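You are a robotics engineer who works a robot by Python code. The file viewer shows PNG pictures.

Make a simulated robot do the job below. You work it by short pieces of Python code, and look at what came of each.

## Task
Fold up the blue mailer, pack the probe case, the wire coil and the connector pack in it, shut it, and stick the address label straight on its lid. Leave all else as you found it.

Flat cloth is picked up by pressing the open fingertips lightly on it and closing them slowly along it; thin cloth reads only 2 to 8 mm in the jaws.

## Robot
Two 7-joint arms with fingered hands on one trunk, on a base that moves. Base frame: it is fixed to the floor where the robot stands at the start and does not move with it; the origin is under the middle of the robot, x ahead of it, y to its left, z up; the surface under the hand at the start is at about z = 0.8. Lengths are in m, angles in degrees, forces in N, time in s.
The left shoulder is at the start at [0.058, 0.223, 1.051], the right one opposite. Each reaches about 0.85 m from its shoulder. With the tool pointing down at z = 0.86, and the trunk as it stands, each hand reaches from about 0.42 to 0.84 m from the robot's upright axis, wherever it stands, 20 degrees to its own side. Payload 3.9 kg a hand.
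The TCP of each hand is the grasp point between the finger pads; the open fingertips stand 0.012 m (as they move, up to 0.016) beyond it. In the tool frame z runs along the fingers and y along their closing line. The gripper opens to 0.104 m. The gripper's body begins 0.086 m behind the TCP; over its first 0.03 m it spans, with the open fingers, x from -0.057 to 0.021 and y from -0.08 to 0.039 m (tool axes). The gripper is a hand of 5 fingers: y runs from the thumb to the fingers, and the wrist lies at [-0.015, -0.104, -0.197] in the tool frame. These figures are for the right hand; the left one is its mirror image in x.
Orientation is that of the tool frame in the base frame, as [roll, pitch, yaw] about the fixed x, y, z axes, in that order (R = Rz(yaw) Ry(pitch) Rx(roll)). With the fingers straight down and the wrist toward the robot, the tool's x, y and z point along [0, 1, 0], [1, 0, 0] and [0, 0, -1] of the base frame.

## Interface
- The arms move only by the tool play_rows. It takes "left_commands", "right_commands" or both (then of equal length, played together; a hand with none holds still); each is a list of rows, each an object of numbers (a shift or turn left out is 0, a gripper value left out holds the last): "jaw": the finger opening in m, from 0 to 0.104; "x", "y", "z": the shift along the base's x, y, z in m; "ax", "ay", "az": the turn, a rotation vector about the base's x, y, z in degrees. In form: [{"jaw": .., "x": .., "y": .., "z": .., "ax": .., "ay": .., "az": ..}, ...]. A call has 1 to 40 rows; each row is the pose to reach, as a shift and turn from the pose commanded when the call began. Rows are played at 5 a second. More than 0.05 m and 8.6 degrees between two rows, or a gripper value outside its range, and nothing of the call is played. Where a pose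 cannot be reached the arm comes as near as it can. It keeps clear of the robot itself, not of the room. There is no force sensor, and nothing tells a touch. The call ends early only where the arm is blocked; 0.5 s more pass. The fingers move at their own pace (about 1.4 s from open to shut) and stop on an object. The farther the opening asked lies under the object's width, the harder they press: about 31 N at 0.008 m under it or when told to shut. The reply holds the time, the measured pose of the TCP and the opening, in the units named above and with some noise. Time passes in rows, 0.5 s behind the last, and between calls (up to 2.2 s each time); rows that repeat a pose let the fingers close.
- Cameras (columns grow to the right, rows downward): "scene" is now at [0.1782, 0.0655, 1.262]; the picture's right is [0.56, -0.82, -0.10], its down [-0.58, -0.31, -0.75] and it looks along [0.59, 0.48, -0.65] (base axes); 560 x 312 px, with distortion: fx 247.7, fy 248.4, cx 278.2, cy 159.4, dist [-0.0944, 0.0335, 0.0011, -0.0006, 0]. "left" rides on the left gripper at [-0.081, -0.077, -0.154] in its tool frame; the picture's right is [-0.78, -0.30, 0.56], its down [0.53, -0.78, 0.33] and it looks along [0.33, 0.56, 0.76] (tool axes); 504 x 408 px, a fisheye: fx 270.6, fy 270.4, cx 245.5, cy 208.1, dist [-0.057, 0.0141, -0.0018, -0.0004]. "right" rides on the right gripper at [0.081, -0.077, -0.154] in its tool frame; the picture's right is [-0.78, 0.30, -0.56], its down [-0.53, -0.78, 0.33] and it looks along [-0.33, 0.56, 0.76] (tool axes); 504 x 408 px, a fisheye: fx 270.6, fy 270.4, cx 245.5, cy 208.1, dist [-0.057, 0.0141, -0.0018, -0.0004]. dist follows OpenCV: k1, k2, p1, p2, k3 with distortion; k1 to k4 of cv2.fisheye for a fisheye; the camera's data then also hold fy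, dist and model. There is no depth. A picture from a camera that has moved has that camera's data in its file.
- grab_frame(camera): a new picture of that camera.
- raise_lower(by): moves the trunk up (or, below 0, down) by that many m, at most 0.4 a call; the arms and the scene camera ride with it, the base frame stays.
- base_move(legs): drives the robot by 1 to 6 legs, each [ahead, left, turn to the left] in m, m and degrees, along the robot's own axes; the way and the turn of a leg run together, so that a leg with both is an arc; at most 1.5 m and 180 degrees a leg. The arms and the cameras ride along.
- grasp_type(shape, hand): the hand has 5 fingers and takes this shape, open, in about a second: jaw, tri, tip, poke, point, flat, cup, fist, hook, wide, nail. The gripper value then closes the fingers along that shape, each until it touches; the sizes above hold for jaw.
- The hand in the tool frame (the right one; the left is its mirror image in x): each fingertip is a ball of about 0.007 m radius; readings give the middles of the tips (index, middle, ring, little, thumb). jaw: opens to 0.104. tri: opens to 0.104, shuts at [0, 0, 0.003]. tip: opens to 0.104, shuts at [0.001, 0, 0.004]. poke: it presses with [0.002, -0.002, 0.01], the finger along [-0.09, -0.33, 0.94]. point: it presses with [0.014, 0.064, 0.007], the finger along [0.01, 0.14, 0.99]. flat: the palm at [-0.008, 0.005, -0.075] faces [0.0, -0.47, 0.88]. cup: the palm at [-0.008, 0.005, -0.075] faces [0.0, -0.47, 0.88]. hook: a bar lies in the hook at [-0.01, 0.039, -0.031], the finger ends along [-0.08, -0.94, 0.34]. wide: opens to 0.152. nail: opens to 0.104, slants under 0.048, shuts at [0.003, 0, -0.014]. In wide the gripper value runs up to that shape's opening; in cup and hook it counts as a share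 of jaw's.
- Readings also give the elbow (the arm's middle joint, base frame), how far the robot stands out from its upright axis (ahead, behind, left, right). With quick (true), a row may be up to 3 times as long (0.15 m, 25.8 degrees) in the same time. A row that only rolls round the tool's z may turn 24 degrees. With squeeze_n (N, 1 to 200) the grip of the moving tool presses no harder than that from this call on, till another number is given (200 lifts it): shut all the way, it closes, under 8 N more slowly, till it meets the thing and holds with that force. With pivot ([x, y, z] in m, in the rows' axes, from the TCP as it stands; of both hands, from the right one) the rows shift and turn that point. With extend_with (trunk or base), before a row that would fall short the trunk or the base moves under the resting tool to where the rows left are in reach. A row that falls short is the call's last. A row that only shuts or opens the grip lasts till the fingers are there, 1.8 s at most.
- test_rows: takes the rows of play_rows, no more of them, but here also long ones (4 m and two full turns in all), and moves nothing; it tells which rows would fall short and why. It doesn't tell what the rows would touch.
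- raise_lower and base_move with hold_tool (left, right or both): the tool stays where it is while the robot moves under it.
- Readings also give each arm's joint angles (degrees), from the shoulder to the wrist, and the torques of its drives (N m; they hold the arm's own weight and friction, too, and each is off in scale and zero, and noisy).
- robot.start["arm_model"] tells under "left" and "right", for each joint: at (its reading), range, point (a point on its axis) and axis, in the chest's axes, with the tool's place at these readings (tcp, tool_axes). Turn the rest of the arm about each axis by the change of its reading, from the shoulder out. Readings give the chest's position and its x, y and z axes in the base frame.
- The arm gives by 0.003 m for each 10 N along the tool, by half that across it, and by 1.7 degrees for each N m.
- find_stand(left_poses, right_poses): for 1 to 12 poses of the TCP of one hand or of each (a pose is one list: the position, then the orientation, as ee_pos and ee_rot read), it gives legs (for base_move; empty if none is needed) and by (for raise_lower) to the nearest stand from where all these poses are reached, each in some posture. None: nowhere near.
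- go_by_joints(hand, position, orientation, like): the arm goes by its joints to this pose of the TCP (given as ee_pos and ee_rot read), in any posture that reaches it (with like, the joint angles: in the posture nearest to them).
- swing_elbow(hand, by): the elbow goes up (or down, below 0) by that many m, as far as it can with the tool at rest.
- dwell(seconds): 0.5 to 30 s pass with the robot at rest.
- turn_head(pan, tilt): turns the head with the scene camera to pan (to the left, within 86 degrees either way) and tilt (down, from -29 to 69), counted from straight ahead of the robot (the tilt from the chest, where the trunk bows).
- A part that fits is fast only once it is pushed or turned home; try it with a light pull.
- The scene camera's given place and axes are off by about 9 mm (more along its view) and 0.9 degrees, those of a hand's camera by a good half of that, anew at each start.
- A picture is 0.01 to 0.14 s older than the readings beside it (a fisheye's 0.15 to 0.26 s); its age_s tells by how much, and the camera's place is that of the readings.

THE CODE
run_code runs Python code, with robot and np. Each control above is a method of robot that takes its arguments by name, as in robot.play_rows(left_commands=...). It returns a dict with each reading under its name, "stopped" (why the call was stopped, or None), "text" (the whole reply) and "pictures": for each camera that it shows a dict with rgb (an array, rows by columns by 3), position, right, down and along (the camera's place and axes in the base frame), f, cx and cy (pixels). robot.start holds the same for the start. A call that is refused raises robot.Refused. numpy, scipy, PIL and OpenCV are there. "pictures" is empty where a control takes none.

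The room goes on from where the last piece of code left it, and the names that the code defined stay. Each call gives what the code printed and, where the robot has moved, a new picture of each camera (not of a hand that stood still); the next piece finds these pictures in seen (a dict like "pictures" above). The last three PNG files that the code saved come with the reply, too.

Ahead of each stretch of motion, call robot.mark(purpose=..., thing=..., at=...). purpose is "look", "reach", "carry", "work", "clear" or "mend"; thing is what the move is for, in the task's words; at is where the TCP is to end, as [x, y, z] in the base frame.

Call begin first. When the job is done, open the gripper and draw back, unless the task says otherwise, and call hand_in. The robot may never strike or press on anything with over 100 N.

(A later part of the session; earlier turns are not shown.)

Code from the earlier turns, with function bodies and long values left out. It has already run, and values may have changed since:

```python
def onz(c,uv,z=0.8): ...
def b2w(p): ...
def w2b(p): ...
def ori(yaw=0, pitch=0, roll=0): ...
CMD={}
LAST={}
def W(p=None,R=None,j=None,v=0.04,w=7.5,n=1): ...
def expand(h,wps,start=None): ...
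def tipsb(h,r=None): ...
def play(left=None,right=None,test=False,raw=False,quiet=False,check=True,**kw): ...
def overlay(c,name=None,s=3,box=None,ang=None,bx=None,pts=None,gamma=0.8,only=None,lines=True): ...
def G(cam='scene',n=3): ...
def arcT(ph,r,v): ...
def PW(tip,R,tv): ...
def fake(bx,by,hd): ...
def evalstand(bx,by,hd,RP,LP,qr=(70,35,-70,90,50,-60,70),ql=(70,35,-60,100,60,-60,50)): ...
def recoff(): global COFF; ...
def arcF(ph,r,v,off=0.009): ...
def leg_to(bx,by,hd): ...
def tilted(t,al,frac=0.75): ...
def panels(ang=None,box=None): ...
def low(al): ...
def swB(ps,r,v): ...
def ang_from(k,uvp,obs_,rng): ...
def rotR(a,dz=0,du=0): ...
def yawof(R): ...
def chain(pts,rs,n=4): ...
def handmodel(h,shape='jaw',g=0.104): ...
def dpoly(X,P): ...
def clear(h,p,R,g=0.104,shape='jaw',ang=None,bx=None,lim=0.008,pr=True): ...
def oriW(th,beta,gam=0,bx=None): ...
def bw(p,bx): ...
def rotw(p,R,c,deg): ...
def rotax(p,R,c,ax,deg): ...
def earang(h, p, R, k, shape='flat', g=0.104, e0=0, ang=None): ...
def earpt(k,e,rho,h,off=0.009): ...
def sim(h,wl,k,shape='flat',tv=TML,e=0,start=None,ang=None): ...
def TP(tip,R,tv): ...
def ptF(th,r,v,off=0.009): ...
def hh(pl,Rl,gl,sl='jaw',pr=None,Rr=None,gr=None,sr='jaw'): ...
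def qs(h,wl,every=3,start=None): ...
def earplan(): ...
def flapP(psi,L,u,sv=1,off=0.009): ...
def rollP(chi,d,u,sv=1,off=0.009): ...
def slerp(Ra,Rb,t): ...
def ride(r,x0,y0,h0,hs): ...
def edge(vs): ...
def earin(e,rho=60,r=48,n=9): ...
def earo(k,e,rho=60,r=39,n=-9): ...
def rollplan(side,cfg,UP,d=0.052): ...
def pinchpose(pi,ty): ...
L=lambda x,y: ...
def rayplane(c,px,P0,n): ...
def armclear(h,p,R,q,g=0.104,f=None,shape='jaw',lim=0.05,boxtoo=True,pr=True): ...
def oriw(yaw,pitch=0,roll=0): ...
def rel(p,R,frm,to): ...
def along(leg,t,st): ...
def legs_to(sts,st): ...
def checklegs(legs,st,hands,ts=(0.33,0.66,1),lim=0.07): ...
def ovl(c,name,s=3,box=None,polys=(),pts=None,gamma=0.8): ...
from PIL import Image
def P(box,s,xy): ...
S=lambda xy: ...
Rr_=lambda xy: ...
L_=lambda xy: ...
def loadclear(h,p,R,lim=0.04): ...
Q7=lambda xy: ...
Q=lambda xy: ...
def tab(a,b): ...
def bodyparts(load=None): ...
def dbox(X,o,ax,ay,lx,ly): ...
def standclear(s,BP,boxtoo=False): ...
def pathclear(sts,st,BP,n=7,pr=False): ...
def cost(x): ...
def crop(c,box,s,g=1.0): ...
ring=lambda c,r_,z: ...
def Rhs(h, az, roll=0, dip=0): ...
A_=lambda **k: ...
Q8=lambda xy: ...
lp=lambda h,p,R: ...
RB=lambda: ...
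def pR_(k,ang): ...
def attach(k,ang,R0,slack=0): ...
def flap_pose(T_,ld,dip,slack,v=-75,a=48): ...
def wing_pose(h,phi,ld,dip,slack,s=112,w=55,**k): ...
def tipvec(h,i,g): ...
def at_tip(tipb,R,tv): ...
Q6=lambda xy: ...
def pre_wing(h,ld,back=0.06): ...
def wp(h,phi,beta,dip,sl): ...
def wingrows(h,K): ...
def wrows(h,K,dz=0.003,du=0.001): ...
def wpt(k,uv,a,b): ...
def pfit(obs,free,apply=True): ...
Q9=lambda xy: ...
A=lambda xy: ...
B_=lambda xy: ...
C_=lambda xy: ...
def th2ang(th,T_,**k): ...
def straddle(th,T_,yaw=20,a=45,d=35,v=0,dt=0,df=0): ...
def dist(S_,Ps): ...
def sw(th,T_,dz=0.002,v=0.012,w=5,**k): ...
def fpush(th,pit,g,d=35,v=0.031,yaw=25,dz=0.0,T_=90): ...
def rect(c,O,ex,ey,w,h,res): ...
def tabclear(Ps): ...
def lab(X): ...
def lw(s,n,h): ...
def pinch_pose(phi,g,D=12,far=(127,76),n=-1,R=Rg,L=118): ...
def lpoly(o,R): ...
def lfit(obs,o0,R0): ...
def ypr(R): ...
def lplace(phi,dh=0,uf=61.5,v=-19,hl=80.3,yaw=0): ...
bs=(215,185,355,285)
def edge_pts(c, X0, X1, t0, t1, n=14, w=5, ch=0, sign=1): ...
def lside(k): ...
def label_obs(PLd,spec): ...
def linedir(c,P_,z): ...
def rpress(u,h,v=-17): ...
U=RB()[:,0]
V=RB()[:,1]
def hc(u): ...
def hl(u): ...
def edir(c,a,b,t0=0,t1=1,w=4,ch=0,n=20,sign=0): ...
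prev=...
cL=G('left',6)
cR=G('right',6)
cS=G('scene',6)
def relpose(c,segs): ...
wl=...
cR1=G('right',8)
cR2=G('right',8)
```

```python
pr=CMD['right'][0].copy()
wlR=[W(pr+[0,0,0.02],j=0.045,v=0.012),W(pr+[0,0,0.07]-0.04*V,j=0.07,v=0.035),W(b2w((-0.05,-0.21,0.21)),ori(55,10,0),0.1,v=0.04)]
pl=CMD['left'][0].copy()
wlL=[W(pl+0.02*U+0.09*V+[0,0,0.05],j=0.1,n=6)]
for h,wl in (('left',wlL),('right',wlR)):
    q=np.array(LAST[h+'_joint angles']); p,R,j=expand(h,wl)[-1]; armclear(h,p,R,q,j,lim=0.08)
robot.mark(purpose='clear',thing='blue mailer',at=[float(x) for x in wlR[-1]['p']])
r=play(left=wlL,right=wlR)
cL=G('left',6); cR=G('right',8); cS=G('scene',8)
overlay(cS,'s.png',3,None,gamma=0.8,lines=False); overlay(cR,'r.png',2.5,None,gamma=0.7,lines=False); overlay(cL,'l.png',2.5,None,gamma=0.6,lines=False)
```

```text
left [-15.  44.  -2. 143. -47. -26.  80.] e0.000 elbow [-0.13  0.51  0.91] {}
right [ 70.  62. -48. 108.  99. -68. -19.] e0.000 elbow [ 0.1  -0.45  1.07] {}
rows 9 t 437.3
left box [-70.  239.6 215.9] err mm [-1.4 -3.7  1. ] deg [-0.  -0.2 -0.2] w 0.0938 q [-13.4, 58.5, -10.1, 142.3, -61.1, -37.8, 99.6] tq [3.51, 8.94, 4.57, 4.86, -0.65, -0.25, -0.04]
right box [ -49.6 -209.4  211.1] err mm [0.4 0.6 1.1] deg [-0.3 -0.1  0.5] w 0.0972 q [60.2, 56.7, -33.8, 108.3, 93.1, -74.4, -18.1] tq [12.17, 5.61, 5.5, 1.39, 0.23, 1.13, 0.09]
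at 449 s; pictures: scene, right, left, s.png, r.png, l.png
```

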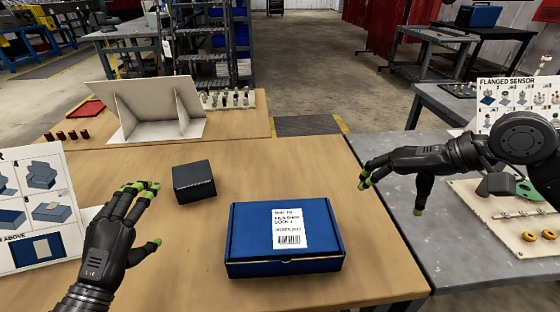

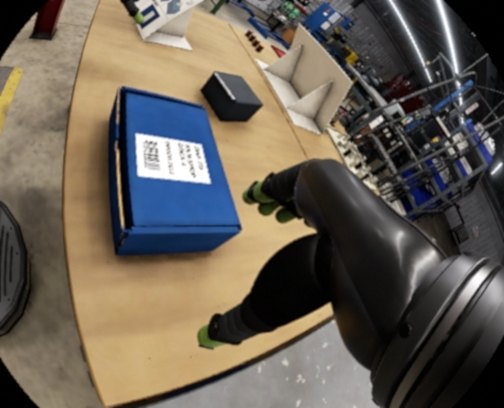

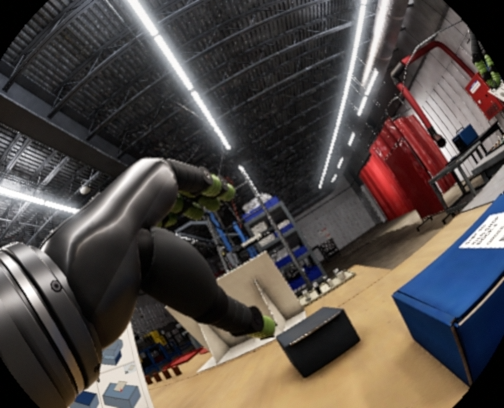

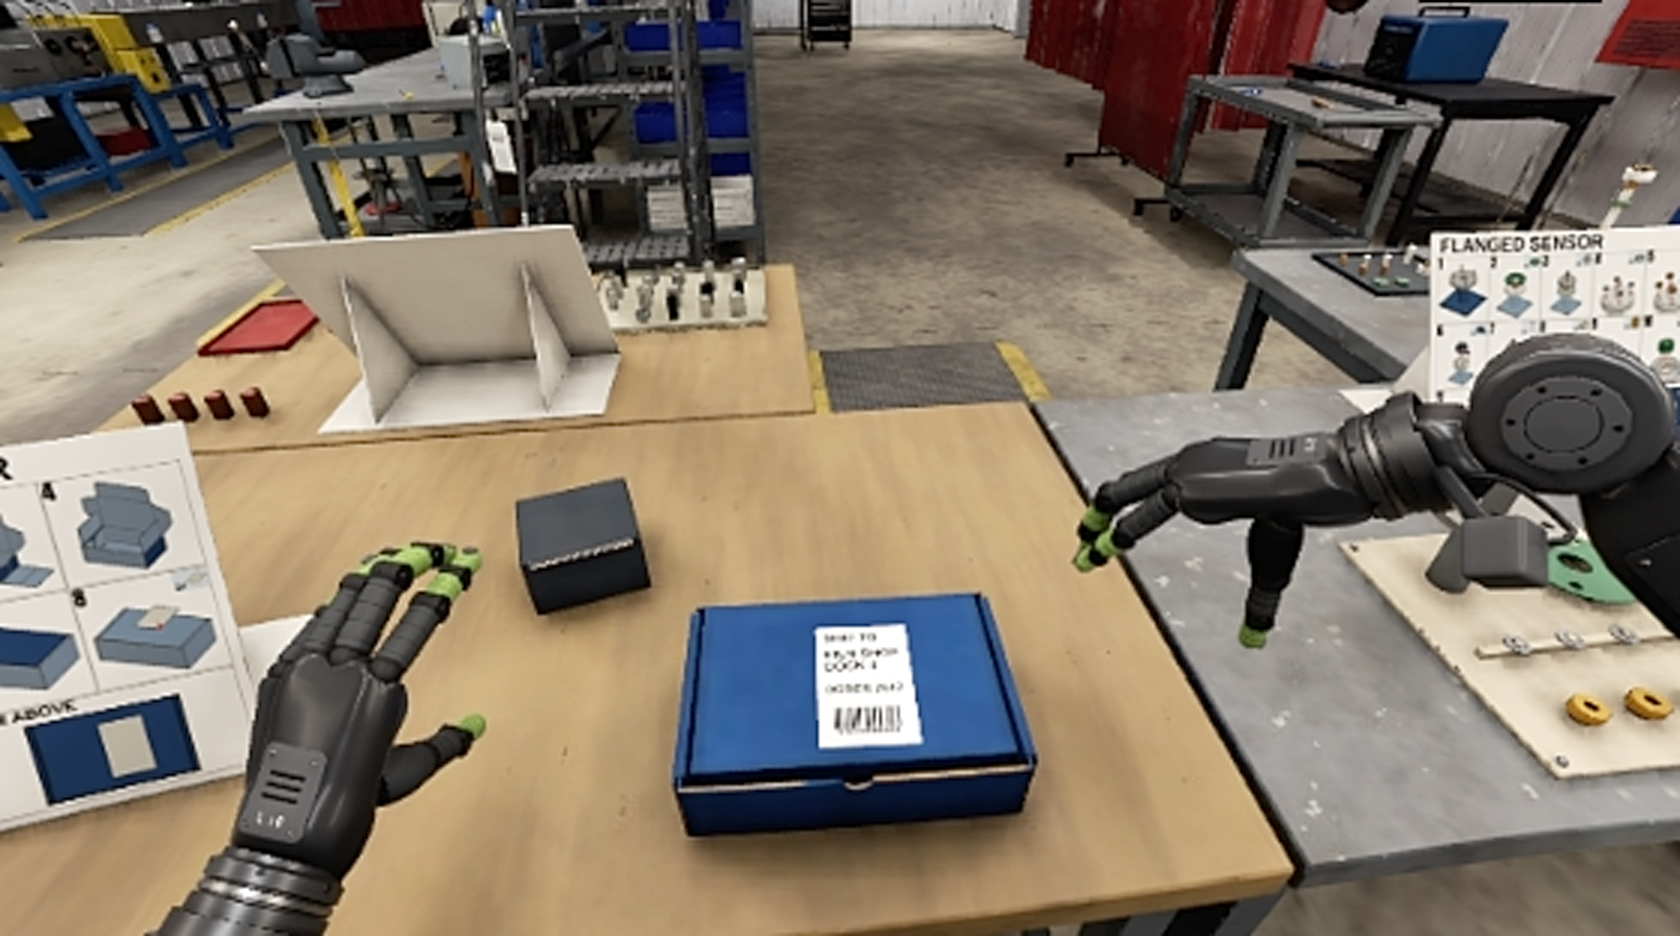

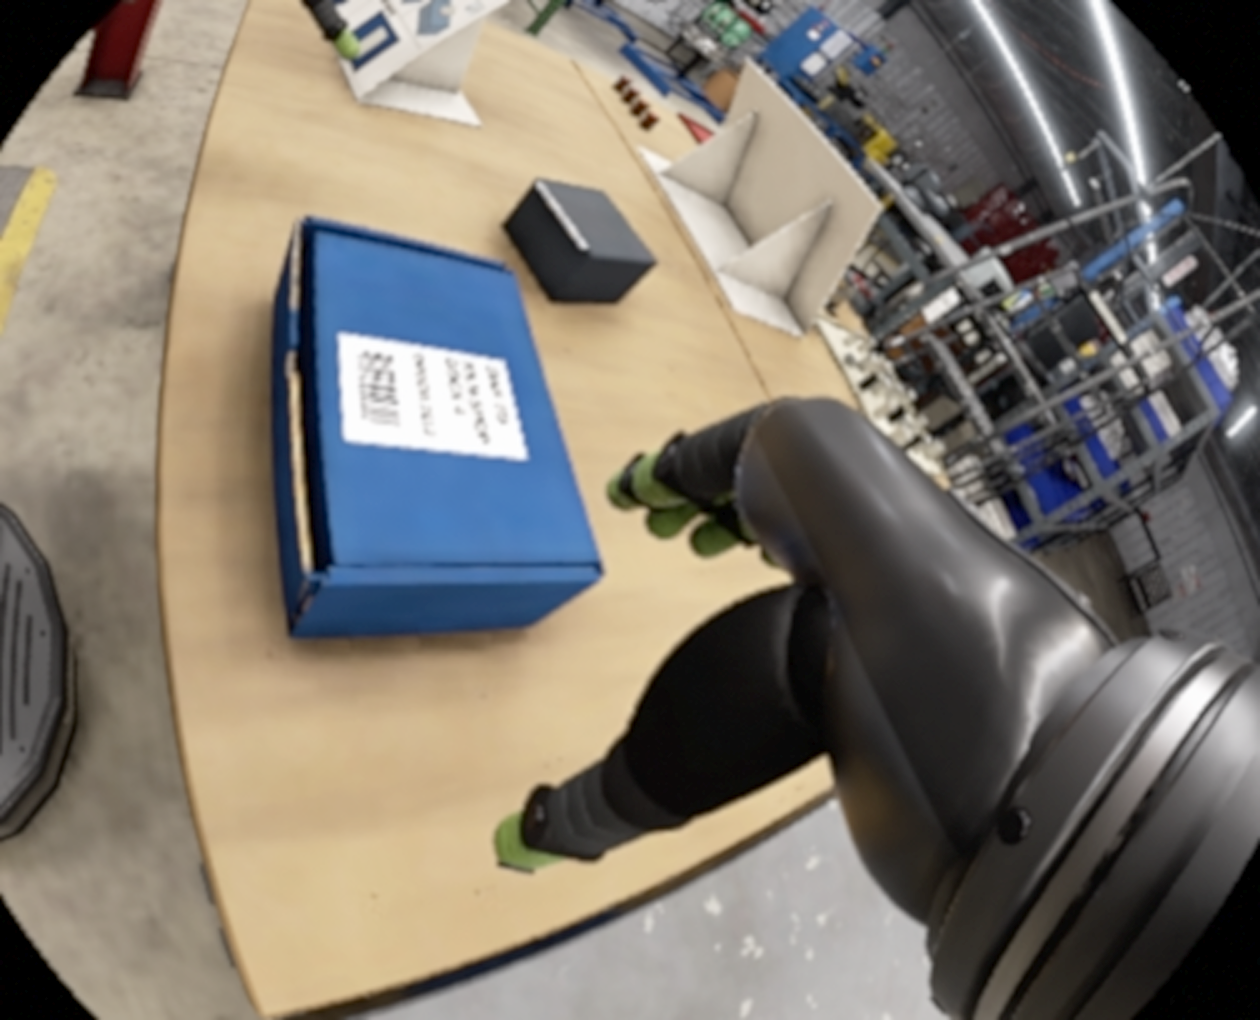

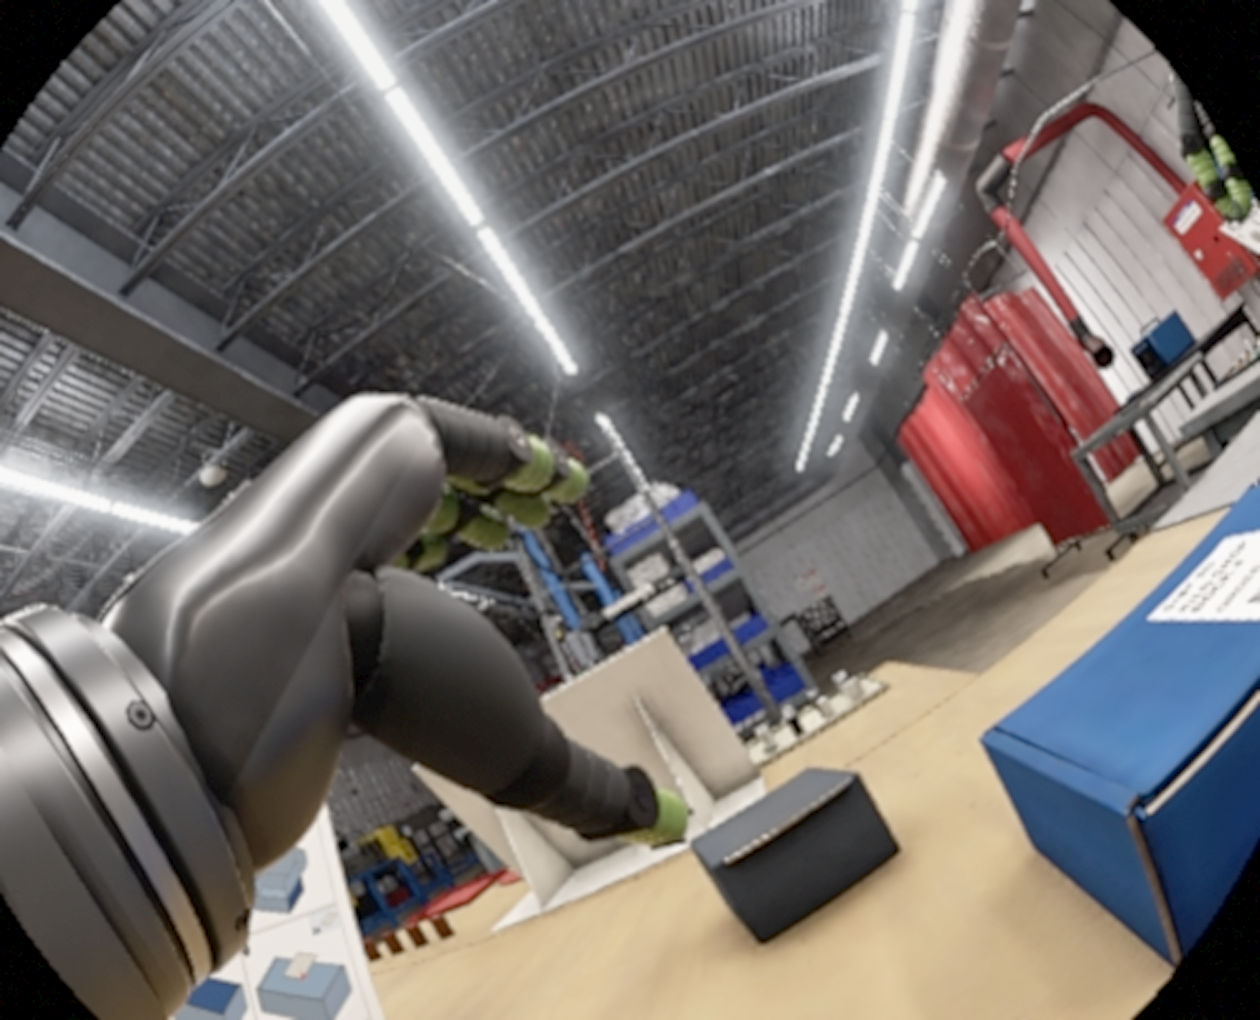

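```python
cL2=G('left',8); cR2=G('right',8); cS2=G('scene',8)
a=overlay(cL,None,7,(385,240,504,390),gamma=0.6,lines=False); b=overlay(cL2,None,7,(385,240,504,390),gamma=0.6,lines=False); Image.fromarray(np.hstack([a,b])).save('l.png')
a=overlay(cR,None,5,(95,75,255,265),gamma=0.6,lines=False); b=overlay(cR2,None,5,(95,75,255,265),gamma=0.6,lines=False); Image.fromarray(np.hstack([a,b])).save('r.png')
overlay(cS2,'s.png',10,bs,gamma=0.7)
```

```text
at 463 s; pictures: l.png, r.png, s.png
```

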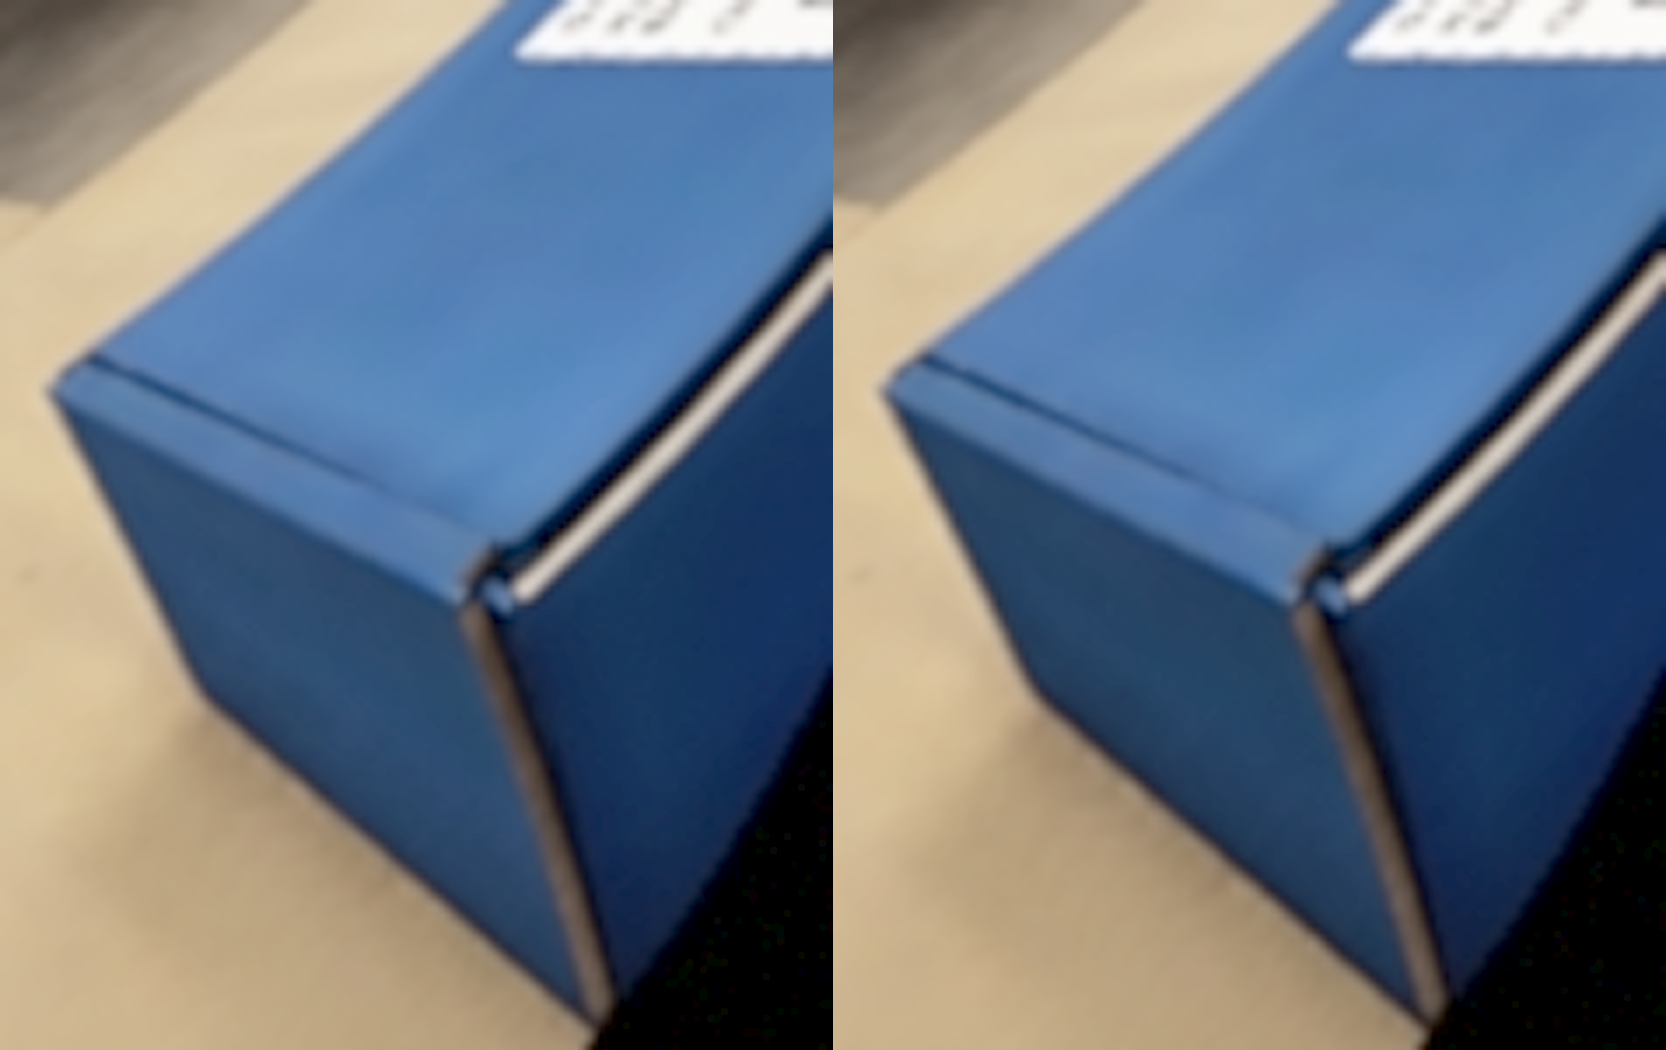

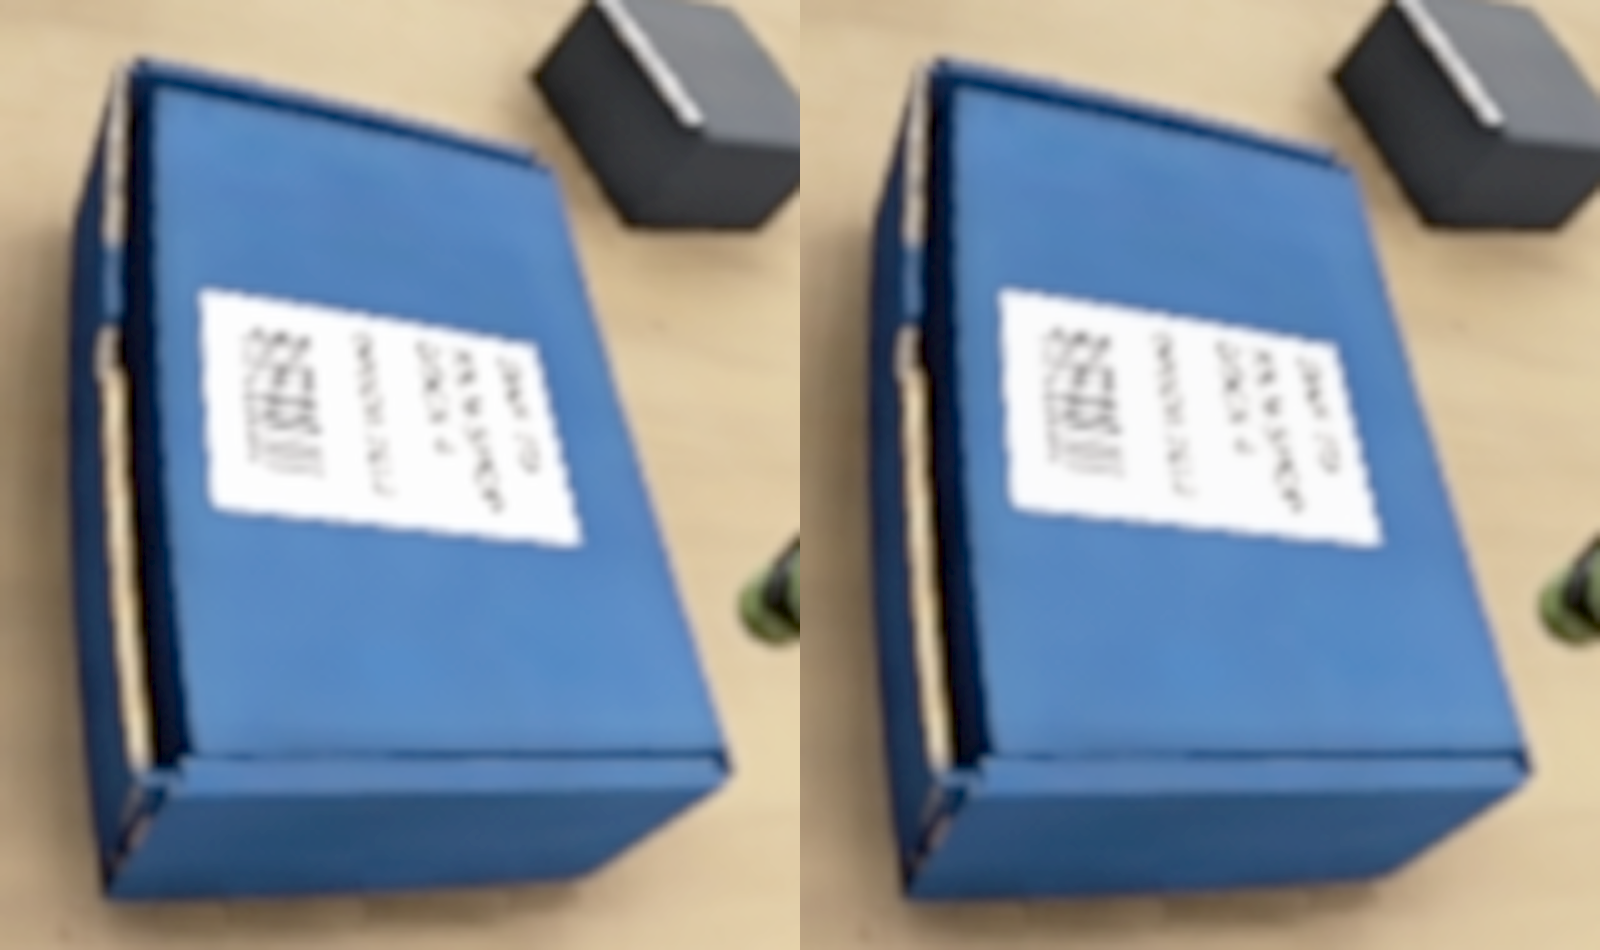

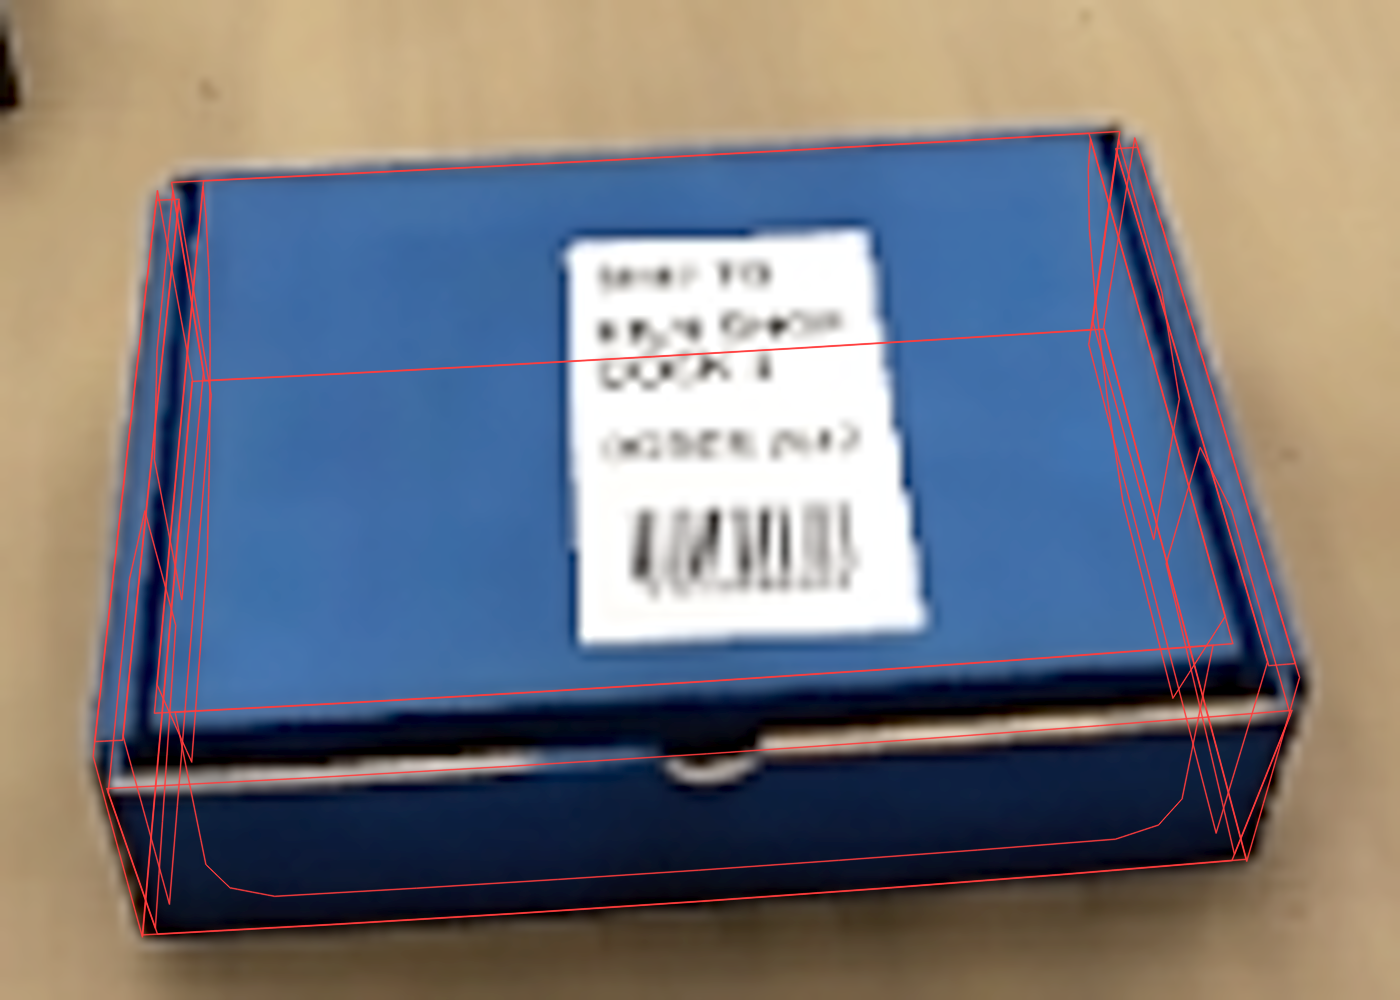

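Request:
hand_in()

```text
Handed in.
```

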